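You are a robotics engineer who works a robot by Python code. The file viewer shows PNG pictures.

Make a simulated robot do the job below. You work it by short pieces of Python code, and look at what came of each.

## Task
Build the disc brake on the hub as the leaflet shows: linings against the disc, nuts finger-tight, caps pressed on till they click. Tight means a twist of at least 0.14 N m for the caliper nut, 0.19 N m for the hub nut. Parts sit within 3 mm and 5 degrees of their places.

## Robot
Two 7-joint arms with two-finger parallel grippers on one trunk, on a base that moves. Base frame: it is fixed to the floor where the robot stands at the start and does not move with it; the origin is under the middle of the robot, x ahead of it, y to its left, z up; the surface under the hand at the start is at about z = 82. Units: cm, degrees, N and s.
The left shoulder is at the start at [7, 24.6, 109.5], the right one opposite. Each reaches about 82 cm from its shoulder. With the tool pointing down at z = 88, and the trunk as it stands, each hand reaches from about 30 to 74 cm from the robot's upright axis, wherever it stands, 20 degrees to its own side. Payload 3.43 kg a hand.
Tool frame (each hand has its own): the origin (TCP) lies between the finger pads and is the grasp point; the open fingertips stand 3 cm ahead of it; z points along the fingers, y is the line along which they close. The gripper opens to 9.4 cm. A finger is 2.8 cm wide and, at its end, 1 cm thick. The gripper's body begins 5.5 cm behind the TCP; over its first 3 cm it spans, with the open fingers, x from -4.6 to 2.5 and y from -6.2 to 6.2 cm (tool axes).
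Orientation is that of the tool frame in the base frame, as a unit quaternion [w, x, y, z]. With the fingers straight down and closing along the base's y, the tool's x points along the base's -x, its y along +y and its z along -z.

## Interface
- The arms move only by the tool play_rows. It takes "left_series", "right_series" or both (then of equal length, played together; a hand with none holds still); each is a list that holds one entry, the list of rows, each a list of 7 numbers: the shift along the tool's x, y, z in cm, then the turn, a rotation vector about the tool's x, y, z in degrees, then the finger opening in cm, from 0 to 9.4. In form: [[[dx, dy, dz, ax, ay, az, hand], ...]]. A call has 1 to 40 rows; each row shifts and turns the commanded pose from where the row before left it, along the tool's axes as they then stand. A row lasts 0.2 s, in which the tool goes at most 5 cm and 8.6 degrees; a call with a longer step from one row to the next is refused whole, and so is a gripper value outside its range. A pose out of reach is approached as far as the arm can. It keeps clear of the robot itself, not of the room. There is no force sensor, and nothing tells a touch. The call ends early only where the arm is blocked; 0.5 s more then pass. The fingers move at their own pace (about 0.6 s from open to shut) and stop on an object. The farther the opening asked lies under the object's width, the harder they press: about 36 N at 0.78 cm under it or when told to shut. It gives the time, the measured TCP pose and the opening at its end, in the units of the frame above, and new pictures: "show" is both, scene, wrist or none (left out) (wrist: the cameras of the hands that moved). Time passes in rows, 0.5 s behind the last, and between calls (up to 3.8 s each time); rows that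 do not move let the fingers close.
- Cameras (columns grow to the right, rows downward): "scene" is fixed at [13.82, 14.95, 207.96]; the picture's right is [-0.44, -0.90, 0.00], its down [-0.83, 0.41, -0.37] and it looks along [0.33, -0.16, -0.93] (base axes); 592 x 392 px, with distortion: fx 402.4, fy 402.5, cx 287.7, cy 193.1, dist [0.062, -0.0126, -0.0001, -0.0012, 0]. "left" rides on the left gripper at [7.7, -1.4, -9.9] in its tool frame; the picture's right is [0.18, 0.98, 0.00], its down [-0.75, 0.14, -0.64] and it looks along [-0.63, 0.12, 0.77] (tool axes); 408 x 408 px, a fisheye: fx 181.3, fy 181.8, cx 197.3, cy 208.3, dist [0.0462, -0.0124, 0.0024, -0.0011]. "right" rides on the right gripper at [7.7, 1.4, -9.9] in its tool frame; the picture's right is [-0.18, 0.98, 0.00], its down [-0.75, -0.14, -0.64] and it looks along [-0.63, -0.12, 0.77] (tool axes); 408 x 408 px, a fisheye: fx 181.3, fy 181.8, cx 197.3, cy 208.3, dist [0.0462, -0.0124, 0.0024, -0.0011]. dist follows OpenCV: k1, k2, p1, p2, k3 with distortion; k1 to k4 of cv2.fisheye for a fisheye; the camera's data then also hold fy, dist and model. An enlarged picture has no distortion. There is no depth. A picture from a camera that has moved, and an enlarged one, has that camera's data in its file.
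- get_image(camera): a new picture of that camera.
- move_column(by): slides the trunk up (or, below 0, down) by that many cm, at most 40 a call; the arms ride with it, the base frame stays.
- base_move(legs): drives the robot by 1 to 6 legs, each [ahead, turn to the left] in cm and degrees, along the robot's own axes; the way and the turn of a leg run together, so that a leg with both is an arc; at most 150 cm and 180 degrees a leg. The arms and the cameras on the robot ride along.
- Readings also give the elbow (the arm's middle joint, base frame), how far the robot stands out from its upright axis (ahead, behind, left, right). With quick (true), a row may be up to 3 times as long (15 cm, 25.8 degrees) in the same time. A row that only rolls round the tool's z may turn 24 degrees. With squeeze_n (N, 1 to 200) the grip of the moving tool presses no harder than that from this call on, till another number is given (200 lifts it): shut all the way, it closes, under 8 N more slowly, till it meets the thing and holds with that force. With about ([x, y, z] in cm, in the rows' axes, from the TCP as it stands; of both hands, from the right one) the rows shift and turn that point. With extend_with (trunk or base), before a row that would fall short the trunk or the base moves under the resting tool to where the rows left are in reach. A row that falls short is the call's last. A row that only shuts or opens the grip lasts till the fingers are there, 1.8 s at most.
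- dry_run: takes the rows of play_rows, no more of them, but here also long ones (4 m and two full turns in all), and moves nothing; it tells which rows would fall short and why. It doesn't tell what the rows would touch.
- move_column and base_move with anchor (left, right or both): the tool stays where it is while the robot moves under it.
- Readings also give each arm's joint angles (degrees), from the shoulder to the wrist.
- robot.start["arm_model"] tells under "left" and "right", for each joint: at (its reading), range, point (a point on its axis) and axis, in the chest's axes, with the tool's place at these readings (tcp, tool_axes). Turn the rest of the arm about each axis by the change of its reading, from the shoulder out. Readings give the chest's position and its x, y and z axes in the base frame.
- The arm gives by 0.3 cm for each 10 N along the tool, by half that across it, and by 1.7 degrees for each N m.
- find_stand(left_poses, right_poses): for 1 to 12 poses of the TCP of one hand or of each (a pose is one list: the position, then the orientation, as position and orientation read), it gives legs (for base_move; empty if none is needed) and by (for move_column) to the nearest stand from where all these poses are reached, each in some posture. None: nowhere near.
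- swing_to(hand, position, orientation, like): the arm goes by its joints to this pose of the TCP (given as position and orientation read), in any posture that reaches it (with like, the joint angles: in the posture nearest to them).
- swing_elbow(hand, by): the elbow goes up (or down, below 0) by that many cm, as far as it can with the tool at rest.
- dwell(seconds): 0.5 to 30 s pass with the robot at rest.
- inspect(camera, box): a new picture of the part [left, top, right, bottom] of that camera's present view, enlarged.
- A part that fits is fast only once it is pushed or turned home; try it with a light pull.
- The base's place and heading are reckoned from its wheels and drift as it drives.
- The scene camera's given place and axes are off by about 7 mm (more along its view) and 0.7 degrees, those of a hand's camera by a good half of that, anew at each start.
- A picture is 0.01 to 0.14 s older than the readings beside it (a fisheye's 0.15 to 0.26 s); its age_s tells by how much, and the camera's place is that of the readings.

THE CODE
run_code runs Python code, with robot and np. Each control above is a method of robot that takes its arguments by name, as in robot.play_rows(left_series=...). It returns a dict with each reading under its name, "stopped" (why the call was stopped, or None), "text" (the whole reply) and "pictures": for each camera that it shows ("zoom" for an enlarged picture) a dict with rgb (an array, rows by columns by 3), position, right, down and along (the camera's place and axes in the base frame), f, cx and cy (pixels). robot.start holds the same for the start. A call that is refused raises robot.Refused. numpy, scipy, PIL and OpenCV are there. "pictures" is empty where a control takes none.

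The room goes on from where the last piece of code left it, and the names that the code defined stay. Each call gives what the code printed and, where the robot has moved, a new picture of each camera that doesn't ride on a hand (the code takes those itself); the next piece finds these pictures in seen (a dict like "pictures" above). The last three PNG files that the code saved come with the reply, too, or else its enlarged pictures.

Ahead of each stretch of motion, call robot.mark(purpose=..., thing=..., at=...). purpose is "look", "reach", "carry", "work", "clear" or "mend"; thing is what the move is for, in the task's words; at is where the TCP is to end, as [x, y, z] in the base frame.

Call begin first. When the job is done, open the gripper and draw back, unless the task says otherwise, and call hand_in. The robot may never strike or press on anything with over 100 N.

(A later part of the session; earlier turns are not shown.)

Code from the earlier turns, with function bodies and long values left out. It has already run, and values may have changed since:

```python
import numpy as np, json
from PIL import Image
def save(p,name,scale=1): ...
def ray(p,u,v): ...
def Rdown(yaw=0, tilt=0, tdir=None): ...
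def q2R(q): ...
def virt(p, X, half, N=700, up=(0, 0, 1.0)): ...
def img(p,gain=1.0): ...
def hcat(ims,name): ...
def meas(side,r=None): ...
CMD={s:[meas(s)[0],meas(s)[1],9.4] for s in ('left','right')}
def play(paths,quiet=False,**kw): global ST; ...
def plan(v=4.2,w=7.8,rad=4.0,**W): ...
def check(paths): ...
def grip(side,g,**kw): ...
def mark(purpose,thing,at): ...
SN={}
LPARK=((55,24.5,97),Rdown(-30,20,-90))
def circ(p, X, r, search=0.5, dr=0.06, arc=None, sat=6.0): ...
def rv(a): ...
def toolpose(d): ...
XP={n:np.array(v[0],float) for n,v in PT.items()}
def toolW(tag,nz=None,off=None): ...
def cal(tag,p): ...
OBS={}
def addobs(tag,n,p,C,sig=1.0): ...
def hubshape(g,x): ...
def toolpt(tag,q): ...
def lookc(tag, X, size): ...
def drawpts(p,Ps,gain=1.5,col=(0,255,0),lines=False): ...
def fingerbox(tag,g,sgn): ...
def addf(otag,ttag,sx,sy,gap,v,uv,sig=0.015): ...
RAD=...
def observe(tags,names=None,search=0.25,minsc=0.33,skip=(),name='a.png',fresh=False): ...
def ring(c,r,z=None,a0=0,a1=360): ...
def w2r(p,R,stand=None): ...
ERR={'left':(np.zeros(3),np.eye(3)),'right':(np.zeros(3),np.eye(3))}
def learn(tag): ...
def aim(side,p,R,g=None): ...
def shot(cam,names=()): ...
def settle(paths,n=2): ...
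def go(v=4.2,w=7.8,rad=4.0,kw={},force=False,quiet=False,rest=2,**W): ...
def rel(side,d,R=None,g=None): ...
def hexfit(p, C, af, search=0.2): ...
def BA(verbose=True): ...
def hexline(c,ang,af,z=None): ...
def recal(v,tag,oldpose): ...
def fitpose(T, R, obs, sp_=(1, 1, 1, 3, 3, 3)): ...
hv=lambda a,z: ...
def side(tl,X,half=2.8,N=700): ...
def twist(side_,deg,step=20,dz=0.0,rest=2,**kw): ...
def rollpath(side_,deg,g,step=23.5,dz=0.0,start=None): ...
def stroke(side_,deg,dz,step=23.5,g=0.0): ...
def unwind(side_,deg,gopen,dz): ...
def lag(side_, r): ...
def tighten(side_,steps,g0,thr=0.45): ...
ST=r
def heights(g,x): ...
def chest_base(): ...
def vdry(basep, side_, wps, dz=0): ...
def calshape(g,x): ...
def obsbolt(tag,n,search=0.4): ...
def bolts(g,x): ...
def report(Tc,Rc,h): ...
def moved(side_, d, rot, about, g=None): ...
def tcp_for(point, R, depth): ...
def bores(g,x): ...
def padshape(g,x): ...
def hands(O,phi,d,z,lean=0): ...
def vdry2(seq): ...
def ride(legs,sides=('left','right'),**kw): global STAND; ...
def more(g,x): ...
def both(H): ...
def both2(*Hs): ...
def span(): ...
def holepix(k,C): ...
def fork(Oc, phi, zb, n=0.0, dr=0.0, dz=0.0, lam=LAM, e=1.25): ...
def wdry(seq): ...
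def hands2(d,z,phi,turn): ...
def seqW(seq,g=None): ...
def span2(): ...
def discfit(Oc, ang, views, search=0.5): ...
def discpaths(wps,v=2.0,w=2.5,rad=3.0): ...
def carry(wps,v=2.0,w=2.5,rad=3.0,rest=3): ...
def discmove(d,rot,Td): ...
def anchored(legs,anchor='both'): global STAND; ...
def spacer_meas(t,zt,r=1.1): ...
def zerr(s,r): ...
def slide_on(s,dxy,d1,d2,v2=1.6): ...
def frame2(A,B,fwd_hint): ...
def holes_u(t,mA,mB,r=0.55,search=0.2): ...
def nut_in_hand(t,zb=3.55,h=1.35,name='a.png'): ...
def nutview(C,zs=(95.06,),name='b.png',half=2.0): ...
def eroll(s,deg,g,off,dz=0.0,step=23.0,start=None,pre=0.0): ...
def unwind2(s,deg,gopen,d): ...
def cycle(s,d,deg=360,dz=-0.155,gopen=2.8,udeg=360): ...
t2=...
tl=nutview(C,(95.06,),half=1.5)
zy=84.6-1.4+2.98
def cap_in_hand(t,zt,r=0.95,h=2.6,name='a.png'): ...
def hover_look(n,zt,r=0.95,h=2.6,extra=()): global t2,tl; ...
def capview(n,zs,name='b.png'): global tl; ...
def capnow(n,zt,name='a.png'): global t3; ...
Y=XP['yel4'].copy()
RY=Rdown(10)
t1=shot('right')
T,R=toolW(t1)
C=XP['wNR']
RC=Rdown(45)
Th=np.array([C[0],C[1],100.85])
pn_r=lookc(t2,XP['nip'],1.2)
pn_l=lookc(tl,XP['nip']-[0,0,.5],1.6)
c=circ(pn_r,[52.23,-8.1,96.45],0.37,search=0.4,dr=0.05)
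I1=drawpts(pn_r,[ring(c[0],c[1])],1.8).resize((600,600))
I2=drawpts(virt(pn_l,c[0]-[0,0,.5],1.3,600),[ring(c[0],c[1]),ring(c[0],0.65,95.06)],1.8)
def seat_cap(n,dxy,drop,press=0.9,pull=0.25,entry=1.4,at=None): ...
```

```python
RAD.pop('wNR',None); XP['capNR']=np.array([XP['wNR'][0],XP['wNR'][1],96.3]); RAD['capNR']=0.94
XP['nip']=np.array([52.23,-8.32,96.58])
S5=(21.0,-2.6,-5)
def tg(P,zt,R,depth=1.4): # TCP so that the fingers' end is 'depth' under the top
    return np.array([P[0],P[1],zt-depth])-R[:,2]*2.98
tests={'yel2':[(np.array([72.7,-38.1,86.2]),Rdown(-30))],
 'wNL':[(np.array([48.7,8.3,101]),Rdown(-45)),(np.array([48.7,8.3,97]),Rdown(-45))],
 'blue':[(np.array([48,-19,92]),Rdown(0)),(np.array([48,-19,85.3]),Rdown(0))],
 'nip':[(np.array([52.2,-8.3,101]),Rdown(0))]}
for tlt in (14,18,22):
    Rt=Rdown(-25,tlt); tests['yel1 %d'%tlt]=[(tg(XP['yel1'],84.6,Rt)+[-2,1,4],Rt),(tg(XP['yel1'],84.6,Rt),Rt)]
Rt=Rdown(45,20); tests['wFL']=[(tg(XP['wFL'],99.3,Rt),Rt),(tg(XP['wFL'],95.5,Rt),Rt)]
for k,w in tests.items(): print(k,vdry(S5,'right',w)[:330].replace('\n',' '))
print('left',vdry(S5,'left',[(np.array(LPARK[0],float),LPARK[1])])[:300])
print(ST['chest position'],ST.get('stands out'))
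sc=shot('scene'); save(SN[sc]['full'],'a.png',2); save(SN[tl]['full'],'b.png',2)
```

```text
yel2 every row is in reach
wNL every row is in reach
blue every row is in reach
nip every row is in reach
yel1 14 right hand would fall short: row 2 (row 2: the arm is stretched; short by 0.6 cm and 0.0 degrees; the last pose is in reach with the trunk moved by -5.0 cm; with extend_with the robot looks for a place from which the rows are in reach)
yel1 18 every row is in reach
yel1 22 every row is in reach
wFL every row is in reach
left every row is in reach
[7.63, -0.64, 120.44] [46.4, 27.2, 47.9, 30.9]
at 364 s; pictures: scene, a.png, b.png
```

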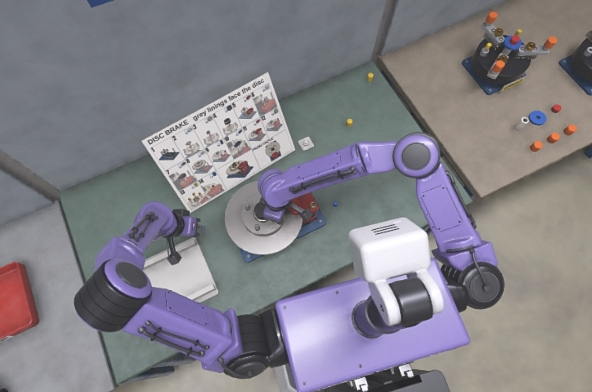

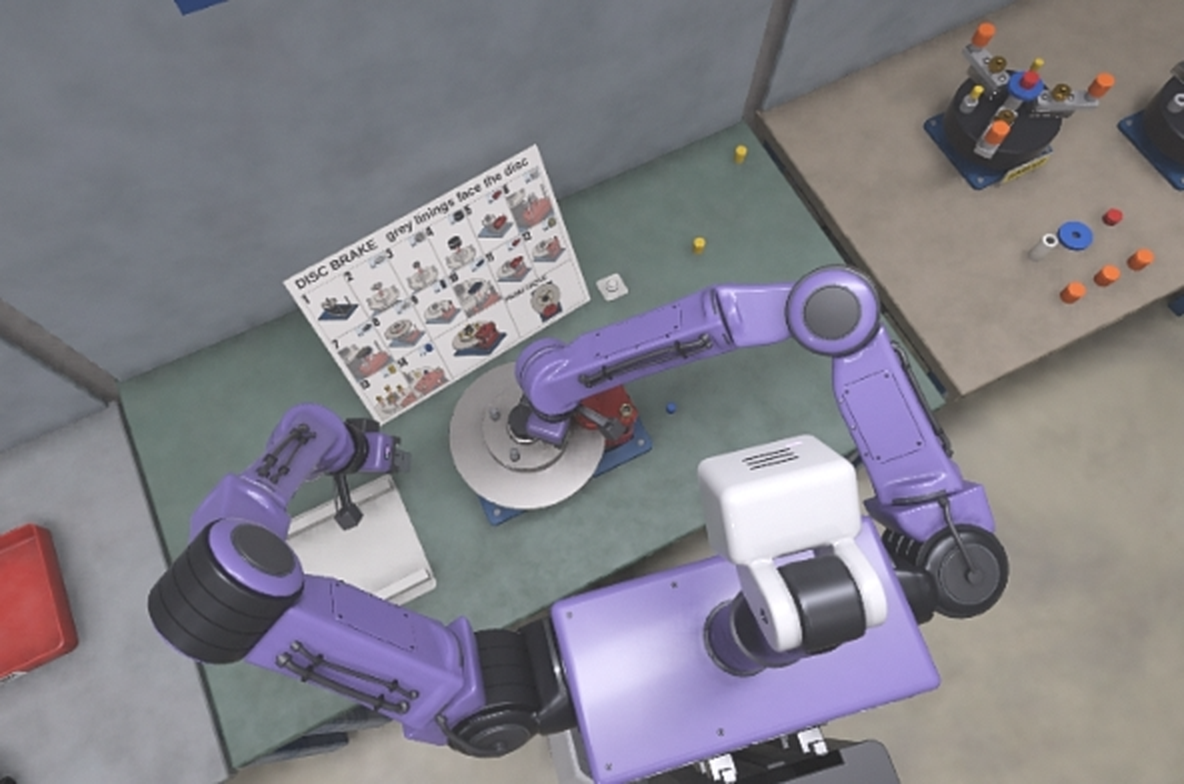

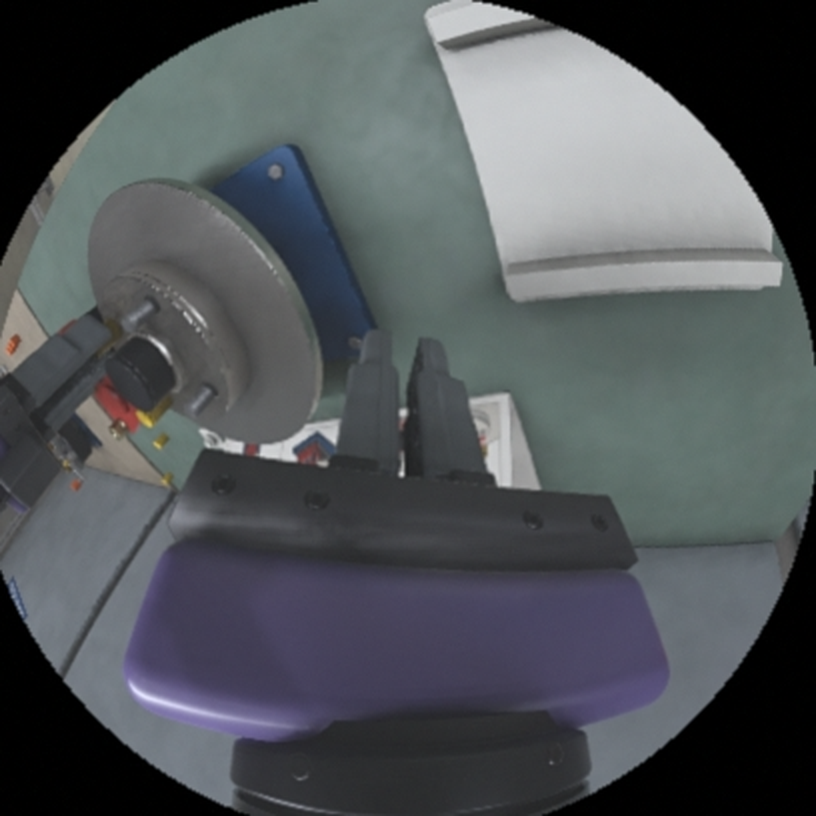

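```python
p=cal('R127','full'); Z=rv([0,0,11.0]); b0=np.array([7.55,-0.6,0])
o=Z@(p['position']-b0); print('cam in robot',o)
for nm,uv in dict(e1a=(567,160),e1b=(760,215),e2a=(556,270),e2b=(745,440),brk1=(690,343),brk2=(750,480),brk3=(718,263),basefr=(470,120),basefr2=(490,305)).items():
    oo,d=ray(p,uv[0]/2,uv[1]/2); d=Z@d; print(nm,d.round(3),'az',np.degrees(np.arctan2(d[1],d[0])).round(1),'at z=25',(o+d*(25-o[2])/d[2]).round(1),'x at y=+-8',[ (o+d*(yy-o[1])/d[1]).round(1) for yy in (-8,8)])
img(SN['R127']['full'],2.0).resize((1000,1000)).save('a.png')
```

```text
cam in robot [26.661 -8.937 97.457]
e1a [-0.42  -0.04  -0.907] az -174.6 at z=25 [ -6.9 -12.1  25. ] x at y=+-8 [array([ 36.5,  -8. , 118.7]), array([204.8,   8. , 481.9])]
e1b [-0.789 -0.047 -0.613] az -176.6 at z=25 [-66.6 -14.5  25. ] x at y=+-8 [array([ 42.2,  -8. , 109.6]), array([308.2,   8. , 316.2])]
e2a [-0.422  0.241 -0.874] az 150.3 at z=25 [-8.3 11.  25. ] x at y=+-8 [array([25. , -8. , 94.1]), array([-3.,  8., 36.])]
e2b [-0.81   0.417 -0.413] az 152.8 at z=25 [-115.4   64.1   25. ] x at y=+-8 [array([24.8, -8. , 96.5]), array([-6.3,  8. , 80.7])]
brk1 [-0.715  0.299 -0.632] az 157.3 at z=25 [-55.4  25.4  25. ] x at y=+-8 [array([24.4, -8. , 95.5]), array([-13.8,   8. ,  61.7])]
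brk2 [-0.813  0.473 -0.34 ] az 149.8 at z=25 [-146.7   91.9   25. ] x at y=+-8 [array([25.1, -8. , 96.8]), array([-2.5,  8. , 85.3])]
brk3 [-0.744  0.098 -0.661] az 172.5 at z=25 [-55.    1.8  25. ] x at y=+-8 [array([19.5, -8. , 91.1]), array([-102.3,    8. ,  -17. ])]
basefr [-0.189 -0.11  -0.976] az -149.8 at z=25 [ 12.6 -17.1  25. ] x at y=+-8 [array([ 28.3,  -8. , 105.8]), array([ 55.8,   8. , 247.5])]
basefr2 [-0.264  0.359 -0.895] az 126.3 at z=25 [ 5.3 20.1 25. ] x at y=+-8 [array([26. , -8. , 95.1]), array([14.2,  8. , 55.2])]
at 364 s; pictures: a.png
```

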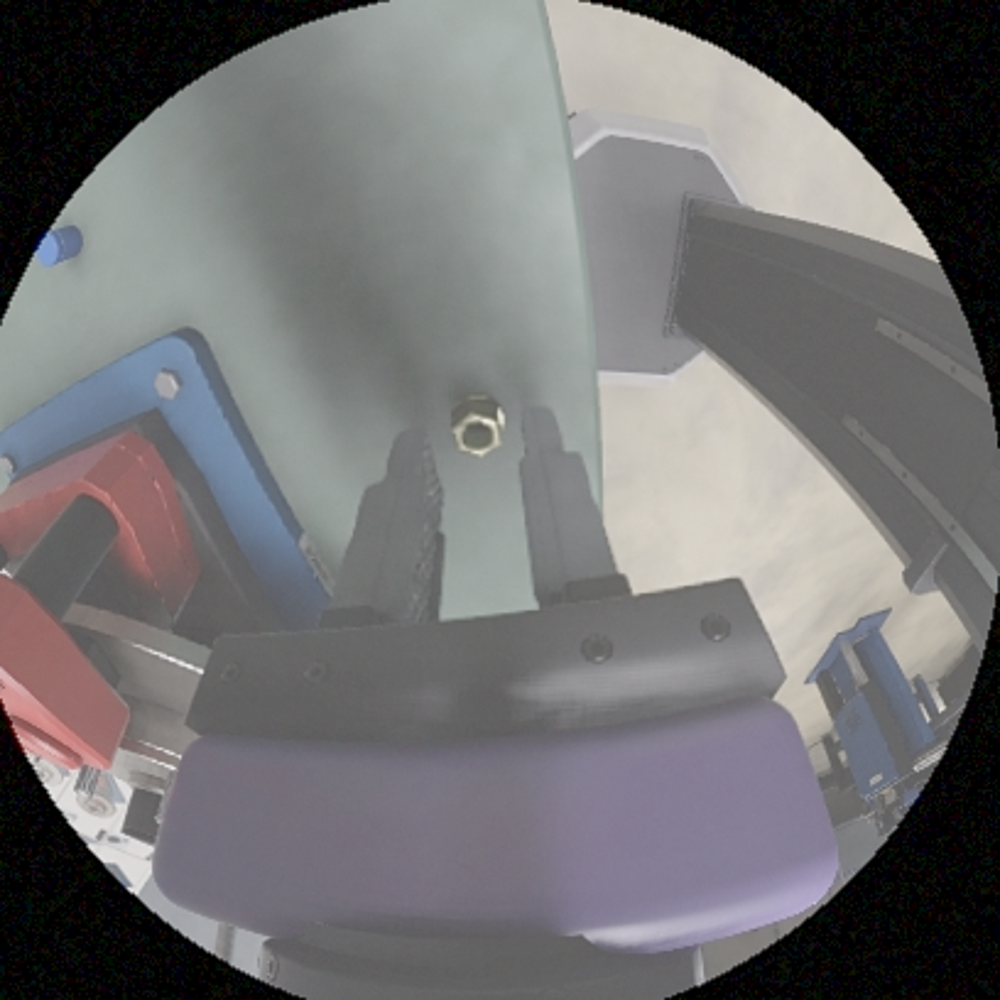

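```python
mark('clear','yellow cap',(C[0],C[1],102))
r=play({'right':[rel('right',[0,0,-0.2],g=3.1)]})
ERR['right']=(np.array([0.08,0.03,-0.1]),np.eye(3))
Y=XP['yel2'].copy()
mark('reach','yellow cap',(Y[0],Y[1],zy))
r=go(v=4.4,rest=0,rad=3,right=[rel('right',[0,0,4.2],g=3.1),aim('right',(56,-14,101.8),Rdown(20),3.2),aim('right',(65,-30,98),Rdown(0),3.2)])
r=anchored([[13.6,6]])
for s in ('left','right'):
    p,R=meas(s); CMD[s][0]=p.copy(); CMD[s][1]=R.copy(); ERR[s]=(np.zeros(3),np.eye(3))
tr=shot('right'); tl=shot('left')
observe([tr],['yel2','yel1','blue','peg'],fresh=True,search=0.7,name='c.png'); tb=obsbolt(tr,'boltF',0.7)
observe([tl],['wNL','wFL','capNR'],fresh=True,search=0.7,name='d.png'); tb2=obsbolt(tl,'boltNL',0.7)
hcat([Image.open('c.png'),Image.open('d.png'),tb,tb2],'c.png')
hcat([img(SN[tl]['full'],1.2).resize((700,700)),img(SN[tr]['full'],1.2).resize((700,700))],'a.png')
```

```text
right at [48.78  1.14 97.97] err [ 0.104  0.157 -0.13 ] rot [-0.09  0.21  0.11] gap 3.11 q [114.2, -3.5, 62.8, 91.9, -42.9, -74.3, 47.8]
t 364.9 stopped None chest [7.59, -0.64, 120.47]
right at [ 64.89 -30.15  97.93] err [ 0.004  0.052 -0.17 ] rot [ 0.    0.23 -0.04] gap 3.11 q [109.0, 21.0, 48.9, 66.4, -34.8, -81.1, 44.8]
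t 367.6 stopped None chest [7.49, -0.62, 120.65]
clock: 371.2
left_position: [54.99, 24.42, 97.2]
left_orientation: [0.047, 0.253, 0.952, -0.166]
left_finger_gap: 1.02
left_joint angles: [169.0, 30.3, -23.1, 140.2, -2.6, -28.8, -37.3]
left_elbow: [38.49, 36.53, 144.01]
right_position: [64.76, -29.96, 97.88]
right_orientation: [0.0, 0.0, 1.0, 0.001]
right_finger_gap: 3.11
right_joint angles: [130.4, 46.3, 36.2, 113.6, -51.8, -71.3, 64.1]
right_elbow: [41.5, -48.89, 132.21]
trunk travel left (down, up): [-78.5, 5.5]
robot x, y, heading: [21.09, -2.57, -4.8]
stands out: [51.8, 27.2, 47.4, 52.4]
chest position: [20.98, -2.58, 120.46]
chest axes: [[0.9962, -0.0866, -0.0005], [0.0866, 0.9962, 0.0001], [0.0005, -0.0002, 1.0]]
left at [54.99 24.42 97.2 ] err [-0.162  0.164  0.192] rot [ 0.1  -0.09  0.32] gap 1.02 q [169.0, 30.3, -23.1, 140.2, -2.6, -28.8, -37.3]
right at [ 64.76 -29.96  97.88] err [-0.126  0.242 -0.22 ] rot [ 0.11 -0.    0.19] gap 3.11 q [130.4, 46.3, 36.2, 113.6, -51.8, -71.3, 64.1]
t 371.2 stopped None chest [20.98, -2.58, 120.46]
R151 tool [ 64.862 -29.821  97.926] tilt [0.05 0.1 ]
L152 tool [54.788 24.591 97.203] tilt [  0.36 -19.86]
R151 boltF [0.207 0.027 0.   ] 0.89 0.46
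L152 boltNL [ 0.209 -0.065  0.   ] 0.94 0.41
at 371 s; pictures: scene, d.png, c.png, a.png
```

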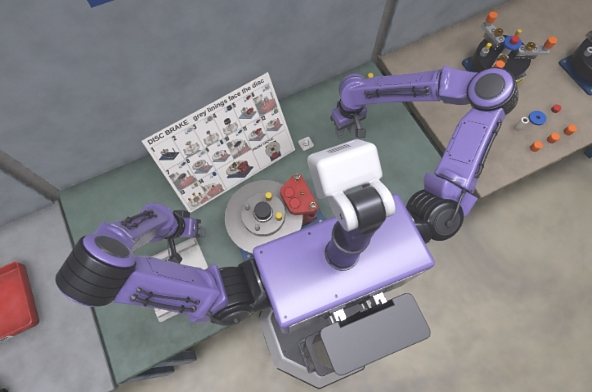

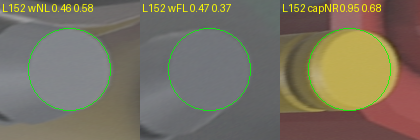

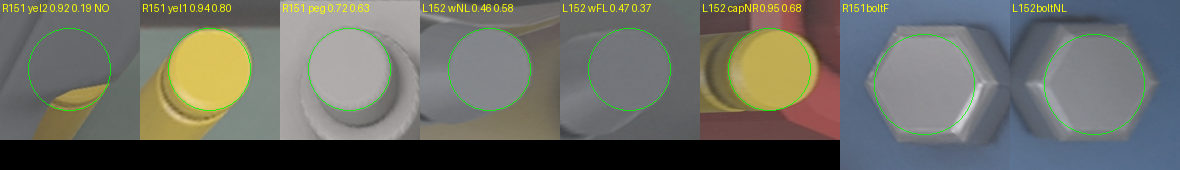

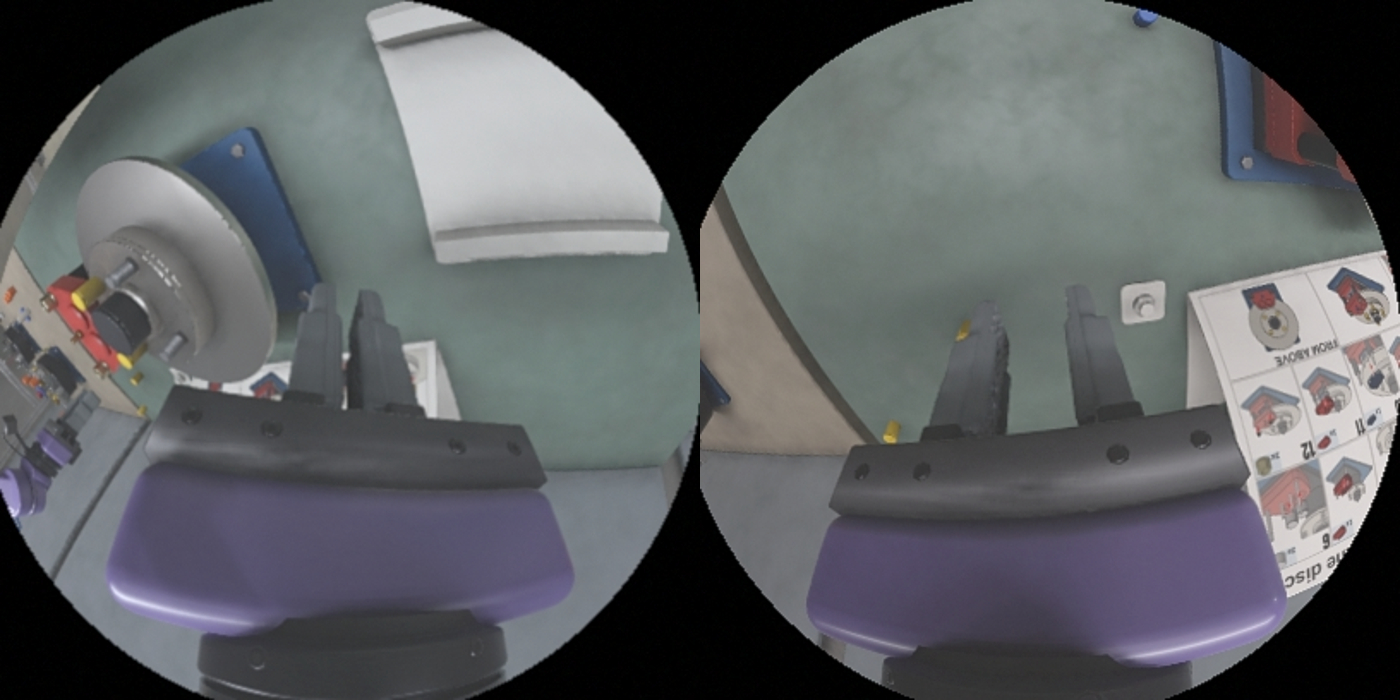

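```python
OBS.pop((tl,'capNR'),None); BA(1); learn(tr); learn(tl)
Y=XP['yel2'].copy(); RY=Rdown(-20)
r=go(v=4.0,rest=2,rad=3,right=[aim('right',(Y[0]-0.3,Y[1]+0.3,zy+4),RY,3.2),aim('right',(Y[0],Y[1],zy),RY,3.2)])
t1=shot('right'); observe([t1],['yel2','peg','yel1'],fresh=True,search=0.35,name='c.png'); BA(0); T,R=toolW(t1); print(T,R.T@(XP['yel2']-T))
save(lookc(t1,Y-[0,0,1],3),'a.png',1.5)
```

```text
left [ 0.065 -0.29  -0.496 -0.227  0.718 -0.105] +- [0.02 0.01 0.04 0.04 0.04 0.03]
right [ 0.213  0.076  0.124 -0.349  0.251  0.021] +- [0.01 0.01 0.04 0.03 0.03 0.03]
scene [-0.419 -0.348  0.159  0.396 -0.403 -0.092] +- [0.1  0.1  0.09 0.04 0.05 0.04]
OFF {0: array([ 0.078,  0.012, -0.028]), 1: array([0., 0., 0.]), 9: array([ 0.393, -0.033, -0.054]), 2: array([-0.175, -0.089, -0.096]), 3: array([-0.178, -0.338, -0.376]), 4: array([-0.064,  0.13 ,  0.184]), 5: array([-0.27 ,  0.132,  0.156])} cost 182.3 n 369 med 0.005 fing [1.36  0.094 2.981] [0.8 0.9 0.6 0.4 0.6 0.9 0.7]
big [(('R1', 'hubnut'), 0.06), (('R130', 'yel3'), 0.17)]
track err right [ 0.073 -0.064  0.1  ] [-0.038 -0.099  0.05 ]
track err left [-0.065  0.064 -0.015] [0.018 0.043 0.055]
right at [ 72.85 -38.22  86.28] err [ 0.1  -0.03  0.2 ] rot [-0.15 -0.08  0.17] gap 3.11 q [107.8, 39.6, 36.1, 83.4, -50.6, -60.2, 60.3]
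t 372.9 stopped None chest [20.8, -2.52, 120.21]
R153 tool [ 72.695 -38.07   86.301] tilt [-0.07 -0.16]
[ 72.718 -38.143  86.324] [0.086 0.06  1.72 ]
at 373 s; pictures: scene, c.png, a.png
```

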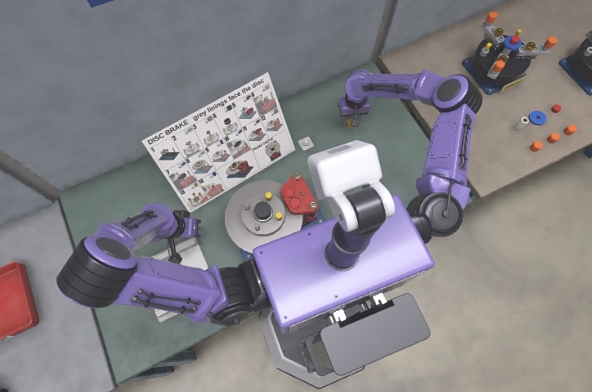

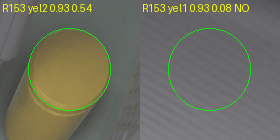

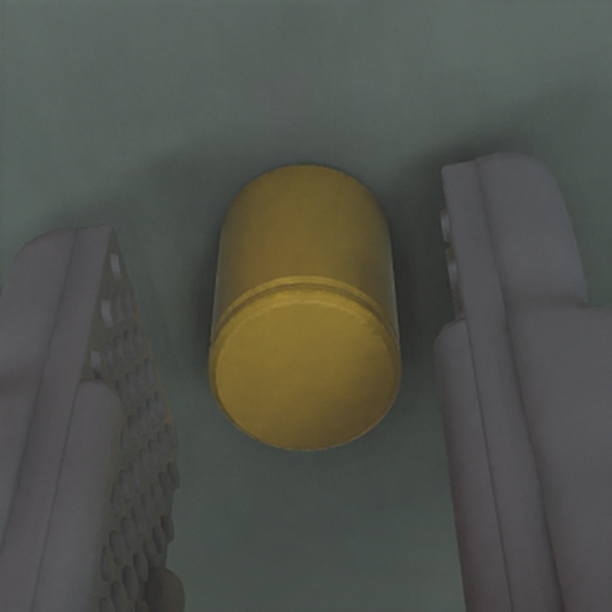

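```python
RAD.pop('yel2',None); OBS.pop(('R130','yel3'),None); learn(t1)
C=XP['wNL']; RC=Rdown(-45); Th=np.array([C[0],C[1],100.9])
mark('carry','yellow cap',Th-[0,0,3])
r=grip('right',0.0)
r=go(v=4.2,rest=3,rad=3.5,right=[aim('right',(71.5,-36,94),Rdown(-22),0),aim('right',(60,-15,102.7),Rdown(-35),0),aim('right',(C[0]+0.7,C[1]-1.3,102.6),RC,0),aim('right',Th,RC,0)])
c1,c2=hover_look('wNL',np.array([0,0,1.68]),extra=['capNR'])
```

```text
track err right [ 0.126 -0.11   0.244] [-0.199 -0.033  0.117]
right at [ 72.84 -38.22  86.25] err [ 0.09 -0.03  0.17] rot [-0.15 -0.08  0.17] gap 1.84 q [107.8, 39.6, 36.1, 83.5, -50.7, -60.2, 60.2]
t 373.5 stopped None chest [20.8, -2.52, 120.2]
right at [ 48.75   8.23 100.71] err [-0.093 -0.061  0.054] rot [ 0.03 -0.38  0.45] gap 1.84 q [135.5, -15.2, 65.8, 105.8, -30.6, -59.5, 150.8]
t 378.0 stopped None chest [20.91, -2.53, 120.37]
R154 tool [ 48.508   8.382 100.701] tilt [0.23 0.24]
L155 tool [54.582 24.59  97.208] tilt [  0.36 -19.88]
tool [ 48.506   8.383 100.701] [0.23  0.236]
top [48.589  8.307 99.021] [-0.113 -0.005  1.68 ] [0.968 0.43 ] 
bot [48.575  8.338 96.471] [-0.081 -0.007  4.23 ] [0.945 0.708]
stud [48.687  8.274 95.983]
at 378 s; pictures: scene, a.png, b.png, c.png
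```

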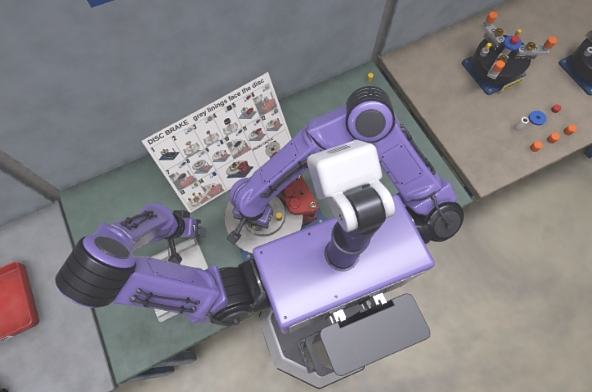

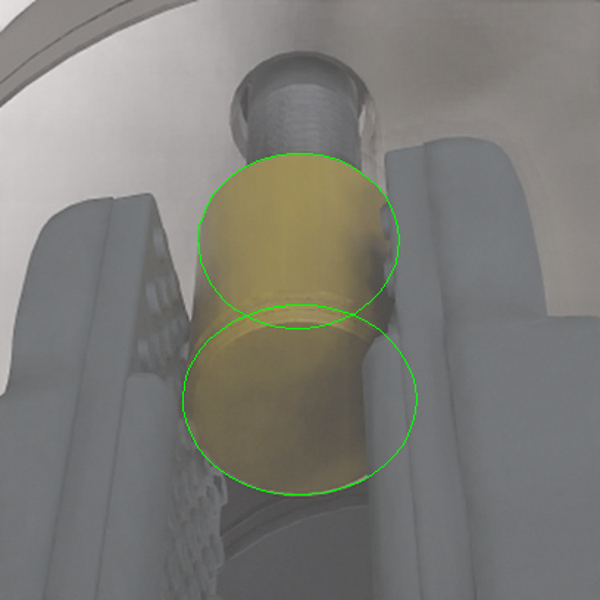

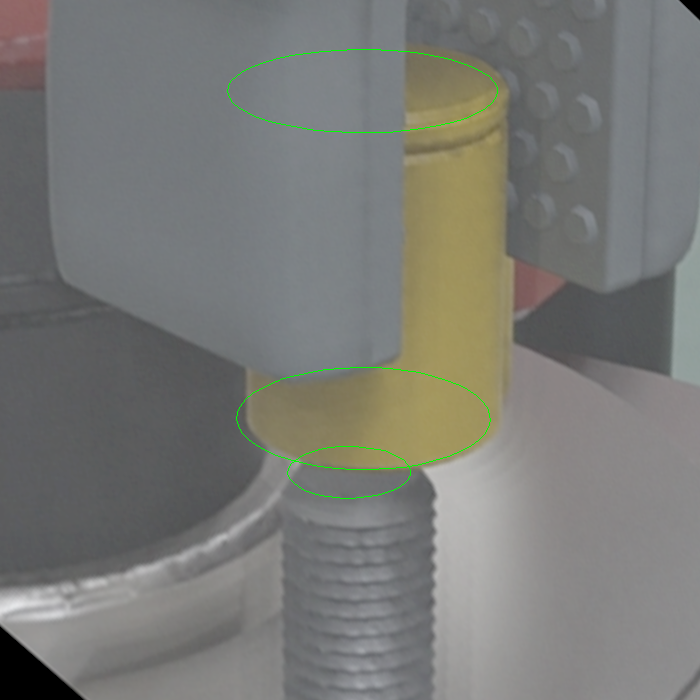

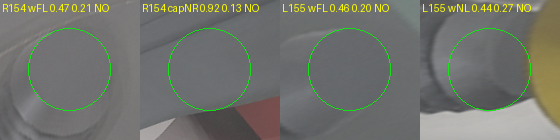

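```python
print(seat_cap('wNL',(0.12,-0.06),2.75,at=('yellow cap',(C[0],C[1],98.0))))
tl=shot('left'); observe([tl],['wFL'],fresh=True,search=0.35,name='d.png',minsc=0.2); obsbolt(tl,'boltNL'); BA(0)
p=side(tl,[C[0],C[1],95.2],2.6,700); drawpts(p,[ring(C,0.96,z) for z in (93.72,96.32)],1.8).save('b.png')
```

```text
right at [48.86  8.18 99.14] err [-0.103 -0.051 -0.116] rot [ 0.03 -0.38  0.45] gap 1.84 q [132.7, -15.7, 65.0, 105.7, -34.2, -58.7, 152.4]
t 379.3 stopped None chest [20.93, -2.51, 120.55]
right at [48.88  8.13 97.82] err [-0.083 -0.101  0.814] rot [ 0.03 -0.38  0.35] gap 1.84 q [130.4, -16.8, 63.9, 105.0, -36.9, -57.9, 153.5]
t 381.0 stopped None chest [20.7, -2.58, 120.48]
pressed: force ~ 25 N z 97.82
right at [48.89  8.13 97.82] err [-0.073 -0.101 -0.196] rot [-0.03 -0.23  0.35] gap 1.84 q [130.9, -16.6, 64.0, 105.5, -36.6, -57.6, 153.4]
t 382.2 stopped None chest [20.83, -2.5, 120.52]
pulled: force ~ -8 N rise 0.0
True
L156 tool [54.593 24.636 97.183] tilt [  0.39 -20.  ]
L156 boltNL [-0.037 -0.031  0.   ] 0.95 0.41
at 382 s; pictures: scene, d.png, b.png
```

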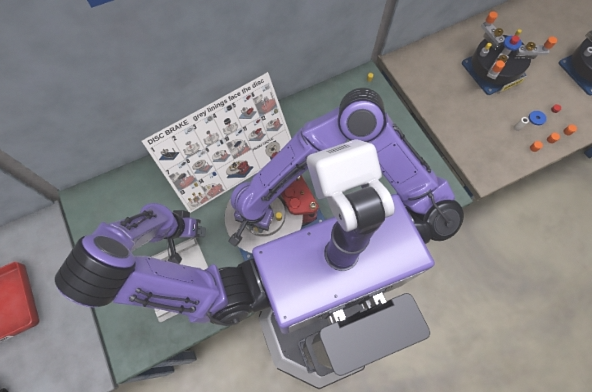

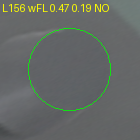

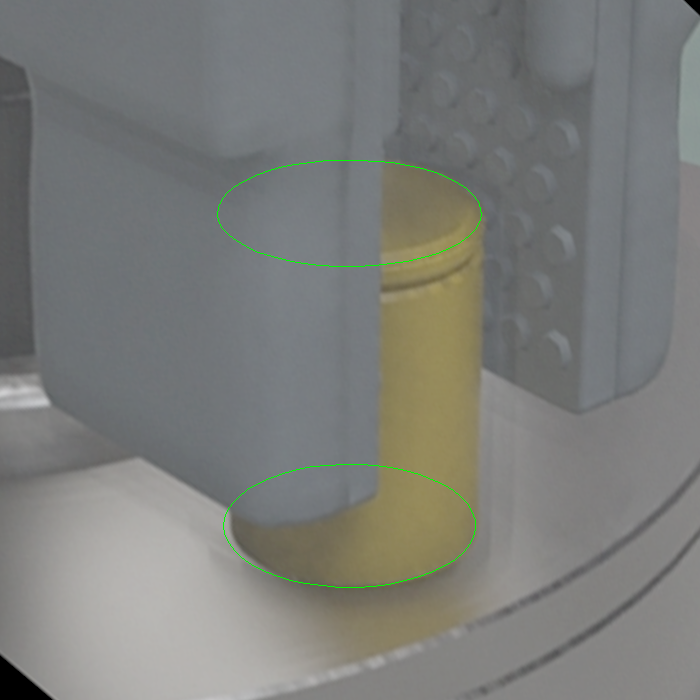

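```python
RAD.pop('wNL',None); XP['capNL']=np.array([XP['wNL'][0],XP['wNL'][1],96.3]); RAD['capNL']=0.94
mark('clear','yellow cap',(C[0],C[1],102))
r=play({'right':[rel('right',[0,0,-0.2],g=3.1)]})
ERR['right']=(np.array([0.1,-0.08,0.15]),np.eye(3))
Y=XP['yel1'].copy(); RY=Rdown(-25,20); G=tg(Y,84.6,RY); print(G)
mark('reach','yellow cap',G)
r=go(v=4.5,rest=2,rad=3,right=[rel('right',[0,0,4.4],g=3.1),aim('right',(62,-18,102),Rdown(-36,8),3.2),aim('right',G+[-2,1,5.5],RY,3.2),aim('right',G+[-.3,.15,2.2],RY,3.2),aim('right',G,RY,3.2)])
t1=shot('right'); observe([t1],['yel1'],fresh=True,search=0.45,name='c.png'); BA(0); T,R=toolW(t1); print(T,R.T@(XP['yel1']-T),RY.T@(Y-G))
save(lookc(t1,Y-[0,0,1],3),'a.png',1.5)
```

```text
right at [48.88  8.11 97.79] err [-0.083 -0.121 -0.026] rot [-0.03 -0.23  0.35] gap 3.11 q [130.9, -16.8, 63.9, 105.4, -36.6, -57.5, 153.3]
t 383.0 stopped None chest [20.81, -2.54, 120.55]
[ 85.337 -54.15   86.   ]
right at [ 85.51 -54.22  86.01] err [0.155 0.041 0.16 ] rot [ 0.25 -0.1   0.33] gap 3.11 q [85.6, 33.7, 51.8, 35.2, -49.7, -53.0, 33.1]
t 388.3 stopped None chest [20.82, -2.45, 120.43]
R157 tool [ 85.405 -54.054  86.023] tilt [18.21 -7.98]
[ 85.274 -54.179  86.003] [-0.52   0.058  1.665] [-0.481 -0.     1.658]
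at 388 s; pictures: scene, c.png, a.png
```

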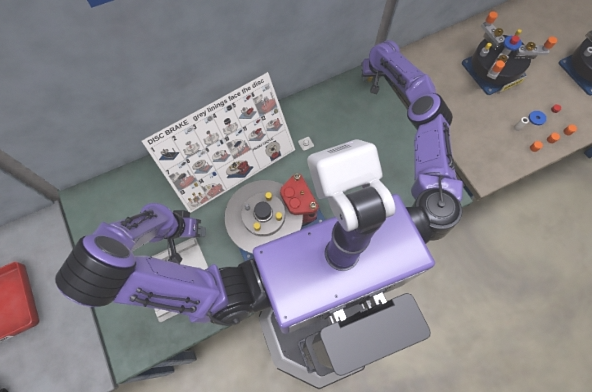

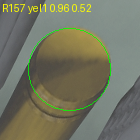

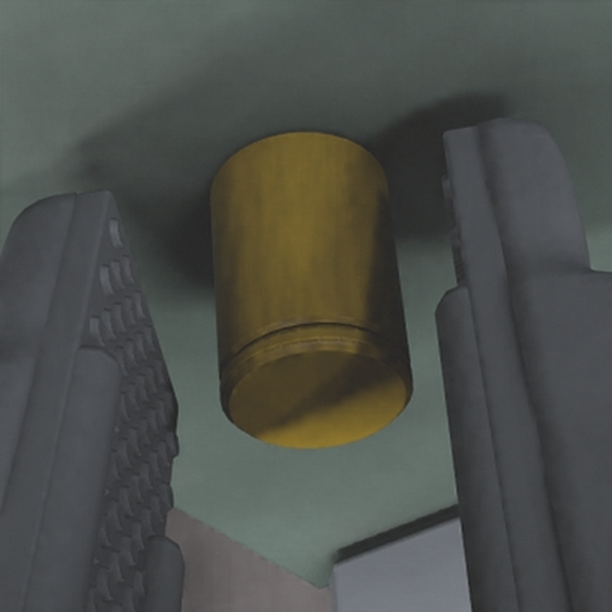

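```python
RAD.pop('yel1',None); mC=np.array([-0.52,0,1.665])
ERR['right']=(np.array([0.0,-0.05,0.05]),np.eye(3))
C=XP['wFL']; RC=Rdown(45,20); Th=np.array([C[0],C[1],99.25])-RC@mC; print(Th)
mark('carry','yellow cap',Th-[0,0,3])
r=grip('right',0.0)
r=go(v=4.3,rest=3,rad=3.5,right=[aim('right',G+[-3,2,8],Rdown(-22,20),0),aim('right',(63,-18,102.7),Rdown(15,20),0),aim('right',Th+[0.2,-1.5,1.9],RC,0),aim('right',Th,RC,0)])
t2=shot('right'); tl=shot('left')
observe([t2],['capNR','capNL','capFR'],fresh=True,search=0.35,name='c.png'); observe([tl],['wFL','capNL'],fresh=True,search=0.35,name='d.png',minsc=0.28); obsbolt(tl,'boltNL')
hcat([Image.open('c.png'),Image.open('d.png')],'c.png')
T,R=toolW(t2); c1,c2=cap_in_hand(t2,mC); print(T,C)
p=side(tl,[C[0],C[1],C[2]+1],2.6,700); drawpts(p,[ring(c2[0],c2[1]),ring(c1[0],c1[1]),ring(C,.465)],1.8).save('b.png')
```

```text
[ 55.004   7.529 100.637]
right at [ 85.43 -54.46  86.02] err [ 0.075 -0.199  0.17 ] rot [ 0.25 -0.1   0.33] gap 1.78 q [85.8, 33.9, 51.6, 35.7, -49.8, -52.9, 33.2]
t 389.5 stopped None chest [20.81, -2.46, 120.43]
right at [ 55.17   7.4  100.55] err [-0.097 -0.077 -0.037] rot [ 0.05 -0.31  0.2 ] gap 1.78 q [119.9, -0.4, 68.5, 113.7, -73.5, -58.1, 80.0]
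t 394.1 stopped None chest [20.8, -2.45, 120.47]
R158 tool [ 54.878   7.545 100.565] tilt [14.24 14.05]
L159 tool [54.654 24.579 97.082] tilt [  0.38 -19.87]
L159 boltNL [0.028 0.068 0.   ] 0.94 0.42
top [55.573  8.27  99.183] [-0.464  0.024  1.644] [0.969 0.493] 
bot [55.567  8.227 96.633] [0.45  0.006 4.025] [0.935 0.692]
[ 54.878   7.545 100.565] [55.752  8.277 95.988]
at 394 s; pictures: scene, c.png, a.png, b.png
```

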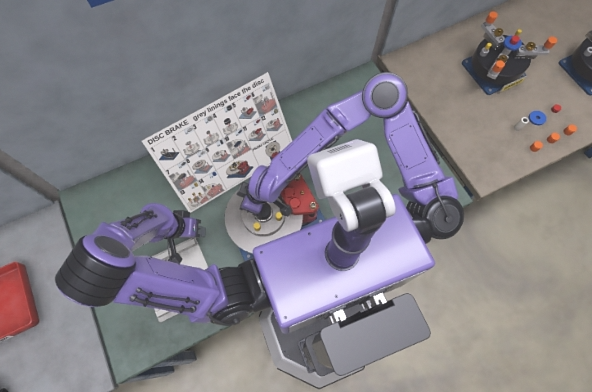

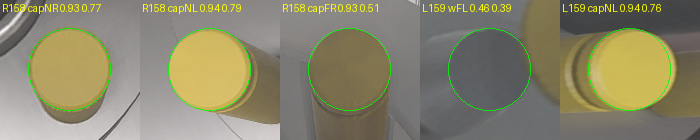

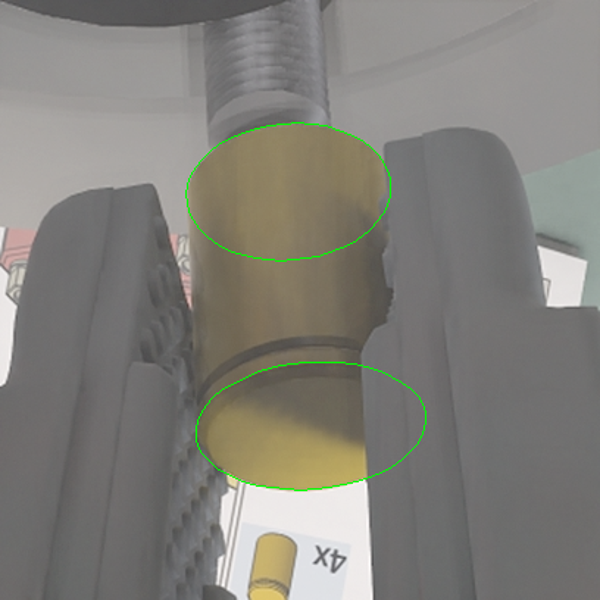

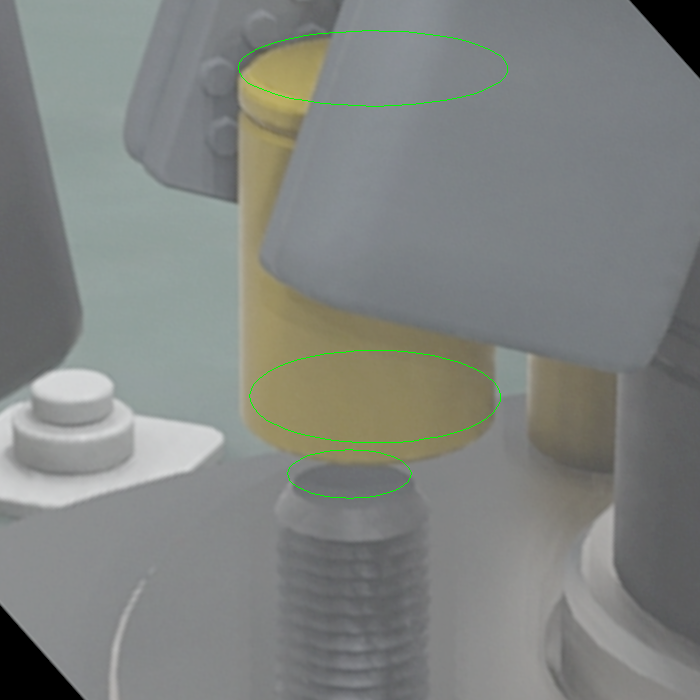

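```python
for n in ('NR','NL','FR'):
    OBS.pop((t2,'cap'+n),None); OBS.pop((tl,'cap'+n),None)
    X=np.array([*XP['w'+n][:2],96.27]); p=cal(t2,'z_cap'+n); c=circ(p,X,0.94,search=0.35,dr=0.03); print(n,(c[0]-X).round(3),round(c[1],3))
p=lookc(t2,C,1.2); c=circ(p,C,0.465,search=0.35,dr=0.01,arc=[(170,280)]); print('stud seen at',c)
drawpts(p,[ring(c[0],c[1]),ring(C,0.465)],2.0).resize((600,600)).save('a.png')
```

```text
NR [-0.018 -0.092  0.   ] 0.93
NL [ 0.003 -0.103  0.   ] 0.939
FR [-0.021 -0.075  0.   ] 0.938
stud seen at (array([55.561,  8.046, 95.988]), 0.5805211408592122, 0.4634328782558441)
at 394 s; pictures: a.png
```

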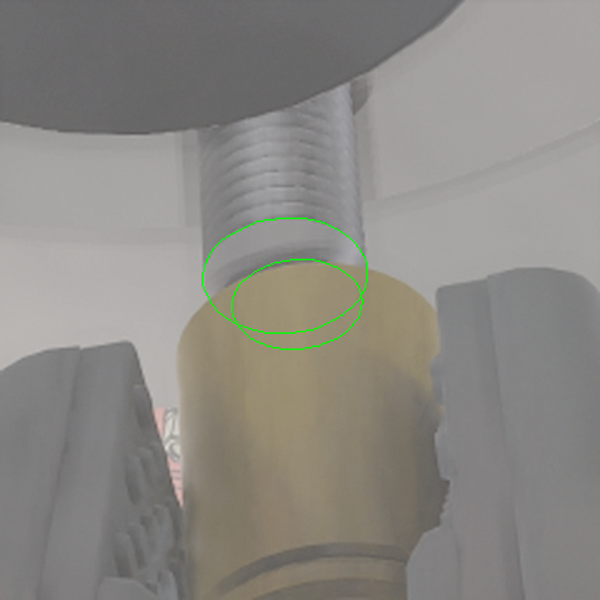

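```python
e0=zerr('right',ST); dxy=(0.145,-0.06)
r=go(v=0.45,rest=0,rad=0.2,right=[rel('right',[dxy[0],dxy[1],-0.3]),rel('right',[dxy[0],dxy[1],-1.4])])
if zerr('right',r)-e0<0.25 and not r['stopped']:
    mark('work','yellow cap',Th-[0,0,2.9])
    r=go(v=0.45,rest=1,rad=0.3,right=[rel('right',[0,0,-1.46]),rel('right',[0.09,0.09,-1.46-0.85])]); z1=meas('right',r)[0][2]; e1=zerr('right',r)-e0
    print('pressed ~',round(e1/0.028),'N')
    if abs(e1-0.85)<0.35:
        r=go(v=0.4,rest=1,right=[rel('right',[-0.12,-0.12,e1+0.24])]); print('pulled ~',round((zerr('right',r)-e0)/0.028),'N rise',round(meas('right',r)[0][2]-z1,2))
tl=shot('left'); obsbolt(tl,'boltNL'); BA(0)
p=side(tl,[C[0],C[1],95.2],2.6,700); drawpts(p,[ring(C,0.96,z) for z in (93.72,96.32)],1.8).save('b.png')
```

```text
right at [55.35  7.46 99.29] err [-0.062  0.043  0.103] rot [ 0.05 -0.31  0.2 ] gap 1.78 q [118.9, -1.1, 66.8, 113.3, -75.7, -56.4, 80.3]
t 395.4 stopped None chest [20.82, -2.4, 120.46]
right at [55.21  7.46 97.68] err [-0.292 -0.047  0.803] rot [ 0.53 -0.24  0.16] gap 1.78 q [116.9, -2.2, 65.1, 112.6, -79.3, -55.1, 81.7]
t 397.2 stopped None chest [20.67, -2.54, 120.61]
pressed ~ 30 N
right at [55.24  7.48 97.7 ] err [-0.142  0.093 -0.257] rot [0.18 0.01 0.1 ] gap 1.8 q [117.3, -2.1, 65.2, 112.8, -78.4, -55.1, 81.3]
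t 398.5 stopped None chest [20.79, -2.43, 120.49]
pulled ~ -8 N rise 0.02
L160 tool [54.7   24.593 97.108] tilt [  0.29 -19.98]
L160 boltNL [0.036 0.023 0.   ] 0.93 0.4
at 399 s; pictures: scene, b.png
```

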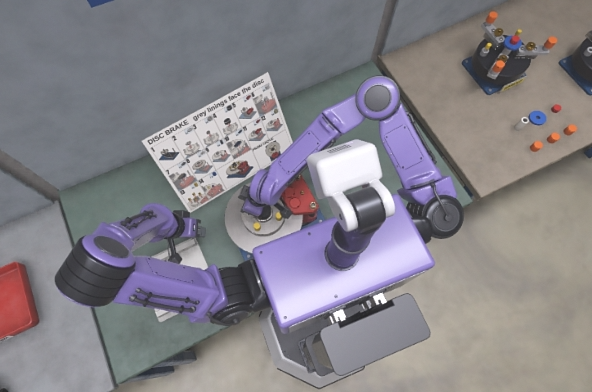

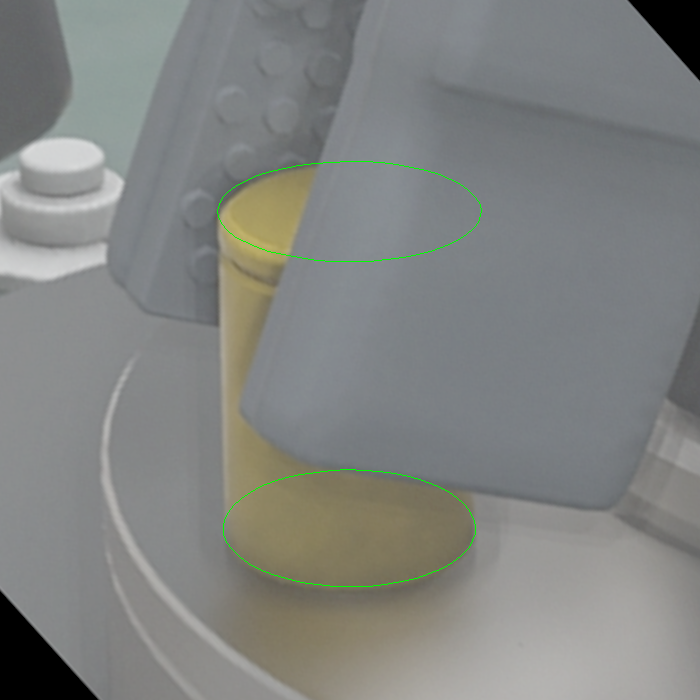

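```python
RAD.pop('wFL',None); XP['capFL']=np.array([XP['wFL'][0],XP['wFL'][1],96.3])
mark('clear','yellow cap',Th+[0,0,1.5])
r=play({'right':[rel('right',[0.03,0.03,-0.2],g=3.0)]})
ERR['right']=(np.array([-0.05,0.0,0.0]),np.eye(3))
B=XP['blue'].copy(); RB=Rdown(90); zb=82.5+2.98; print(B)
mark('reach','blue cap',(B[0],B[1],zb))
r=go(v=4.0,rest=2,rad=2.5,right=[rel('right',[0,0,4.6],g=3.0),aim('right',(B[0]+0.6,B[1]+1,101.5),RB,2.8),aim('right',(B[0],B[1],94),RB,2.8),aim('right',(B[0],B[1],zb+1.6),RB,2.8)])
t1=shot('right'); observe([t1],['blue'],fresh=True,search=0.45,name='c.png'); tb=obsbolt(t1,'boltN'); tb2=obsbolt(t1,'boltF'); BA(0); T,R=toolW(t1); print(T,R.T@(XP['blue']-T))
hcat([Image.open('c.png'),tb,tb2],'c.png')
hcat([img(lookc(t1,B-[0,0,.5],2.2),1.3).resize((700,700)),img(SN[t1]['full'],1.2).resize((700,700))],'a.png')
tl=shot('left'); save(side(tl,[52.2,0,95],9,900),'b.png')
```

```text
right at [55.48  7.35 97.82] err [ 0.068 -0.067  0.063] rot [0.08 0.21 0.22] gap 2.97 q [117.2, -2.1, 65.2, 112.6, -78.3, -55.1, 80.9]
t 399.3 stopped None chest [20.79, -2.44, 120.51]
[ 47.939 -18.915  83.494]
NOT MOVED: right hand would fall short: row 9 (row 9: joint 4 at its end (1 is at the shoulder); short by 1.1 cm and 1.0 degrees; another posture of the arm reaches the last pose; with extend_with the robot looks for a place from which the rows are in reach)
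Traceback (most recent call last):
  File "code168", line 7, in <module>
    r=go(v=4.0,rest=2,rad=2.5,right=[rel('right',[0,0,4.6],g=3.0),aim('right',(B[0]+0.6,B[1]+1,101.5),RB,2.8),aim('right',(B[0],B[1],94),RB,2.8),aim('right',(B[0],B[1],zb+1.6),RB,2.8)])
  File "code32", line 9, in go
    if 'every row is in reach' not in r['text'] and not force: print('NOT MOVED:',r['text']); raise RuntimeError('reach')
                                                                                              ^^^^^^^^^^^^^^^^^^^^^^^^^^^
RuntimeError: reach
at 399 s; pictures: scene
```

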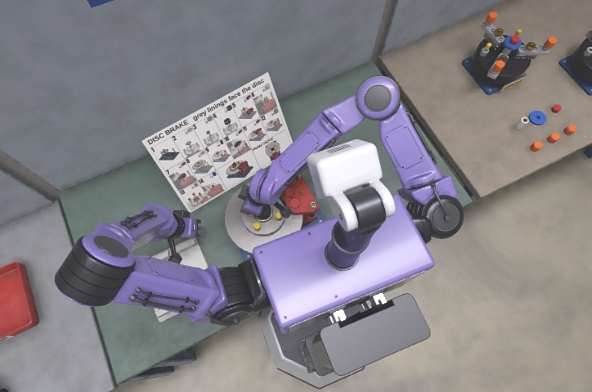

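```python
def way(RB,zh):
    return [rel('right',[0,0,4.6],g=3.0),aim('right',(53.5,-17,101.5),RB,2.8),aim('right',(52,-18.9,93),RB,2.8),aim('right',(B[0]+0.8,B[1],zh+1.0),RB,2.8),aim('right',(B[0],B[1],zh),RB,2.8)]
for yaw in (90,60,20):
    for zh in (87.2,86.7):
        w=way(Rdown(yaw),zh)+[aim('right',(B[0],B[1],zb),Rdown(yaw),2.8)]
        print(yaw,zh,check(plan(4.0,7.8,2.5,right=w))['text'][:200])
```

```text
90 87.2 every row is in reach
90 86.7 every row is in reach
60 87.2 every row is in reach
60 86.7 every row is in reach
20 87.2 every row is in reach
20 86.7 every row is in reach
at 399 s; pictures: scene
```

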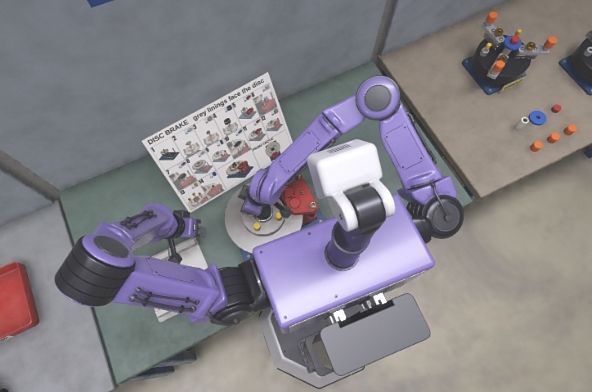

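```python
r=go(v=4.0,rest=3,rad=2.5,right=way(RB,87.1))
t1=shot('right'); observe([t1],['blue'],fresh=True,search=0.45,name='c.png'); tb=obsbolt(t1,'boltN'); tb2=obsbolt(t1,'boltF'); BA(0); T,R=toolW(t1); print(T,XP['blue'],R.T@(XP['blue']-T))
hcat([Image.open('c.png'),tb,tb2],'c.png')
hcat([img(lookc(t1,B-[0,0,.5],2.2),1.3).resize((700,700)),img(SN[t1]['full'],1.2).resize((700,700))],'a.png')
tl=shot('left'); save(side(tl,[52.2,0,95],9,900),'b.png')
```

```text
right at [ 48.18 -19.01  86.95] err [-0.039 -0.003 -0.15 ] rot [ 0.16 -0.    0.4 ] gap 2.8 q [99.7, 44.7, 48.5, 138.1, -92.2, -73.1, 21.6]
t 402.6 stopped None chest [20.84, -2.48, 120.76]
R161 tool [ 47.961 -18.926  87.015] tilt [0.01 0.11]
R161 boltN [-0.283 -0.239  0.   ] 0.91 0.09
R161 boltF [0.091 0.163 0.   ] 0.97 0.43
[ 47.933 -18.98   86.968] [ 47.939 -18.914  83.493] [-0.06  -0.007  3.475]
L162 tool [54.703 24.532 97.083] tilt [  0.36 -19.93]
at 403 s; pictures: scene, c.png, a.png, b.png
```

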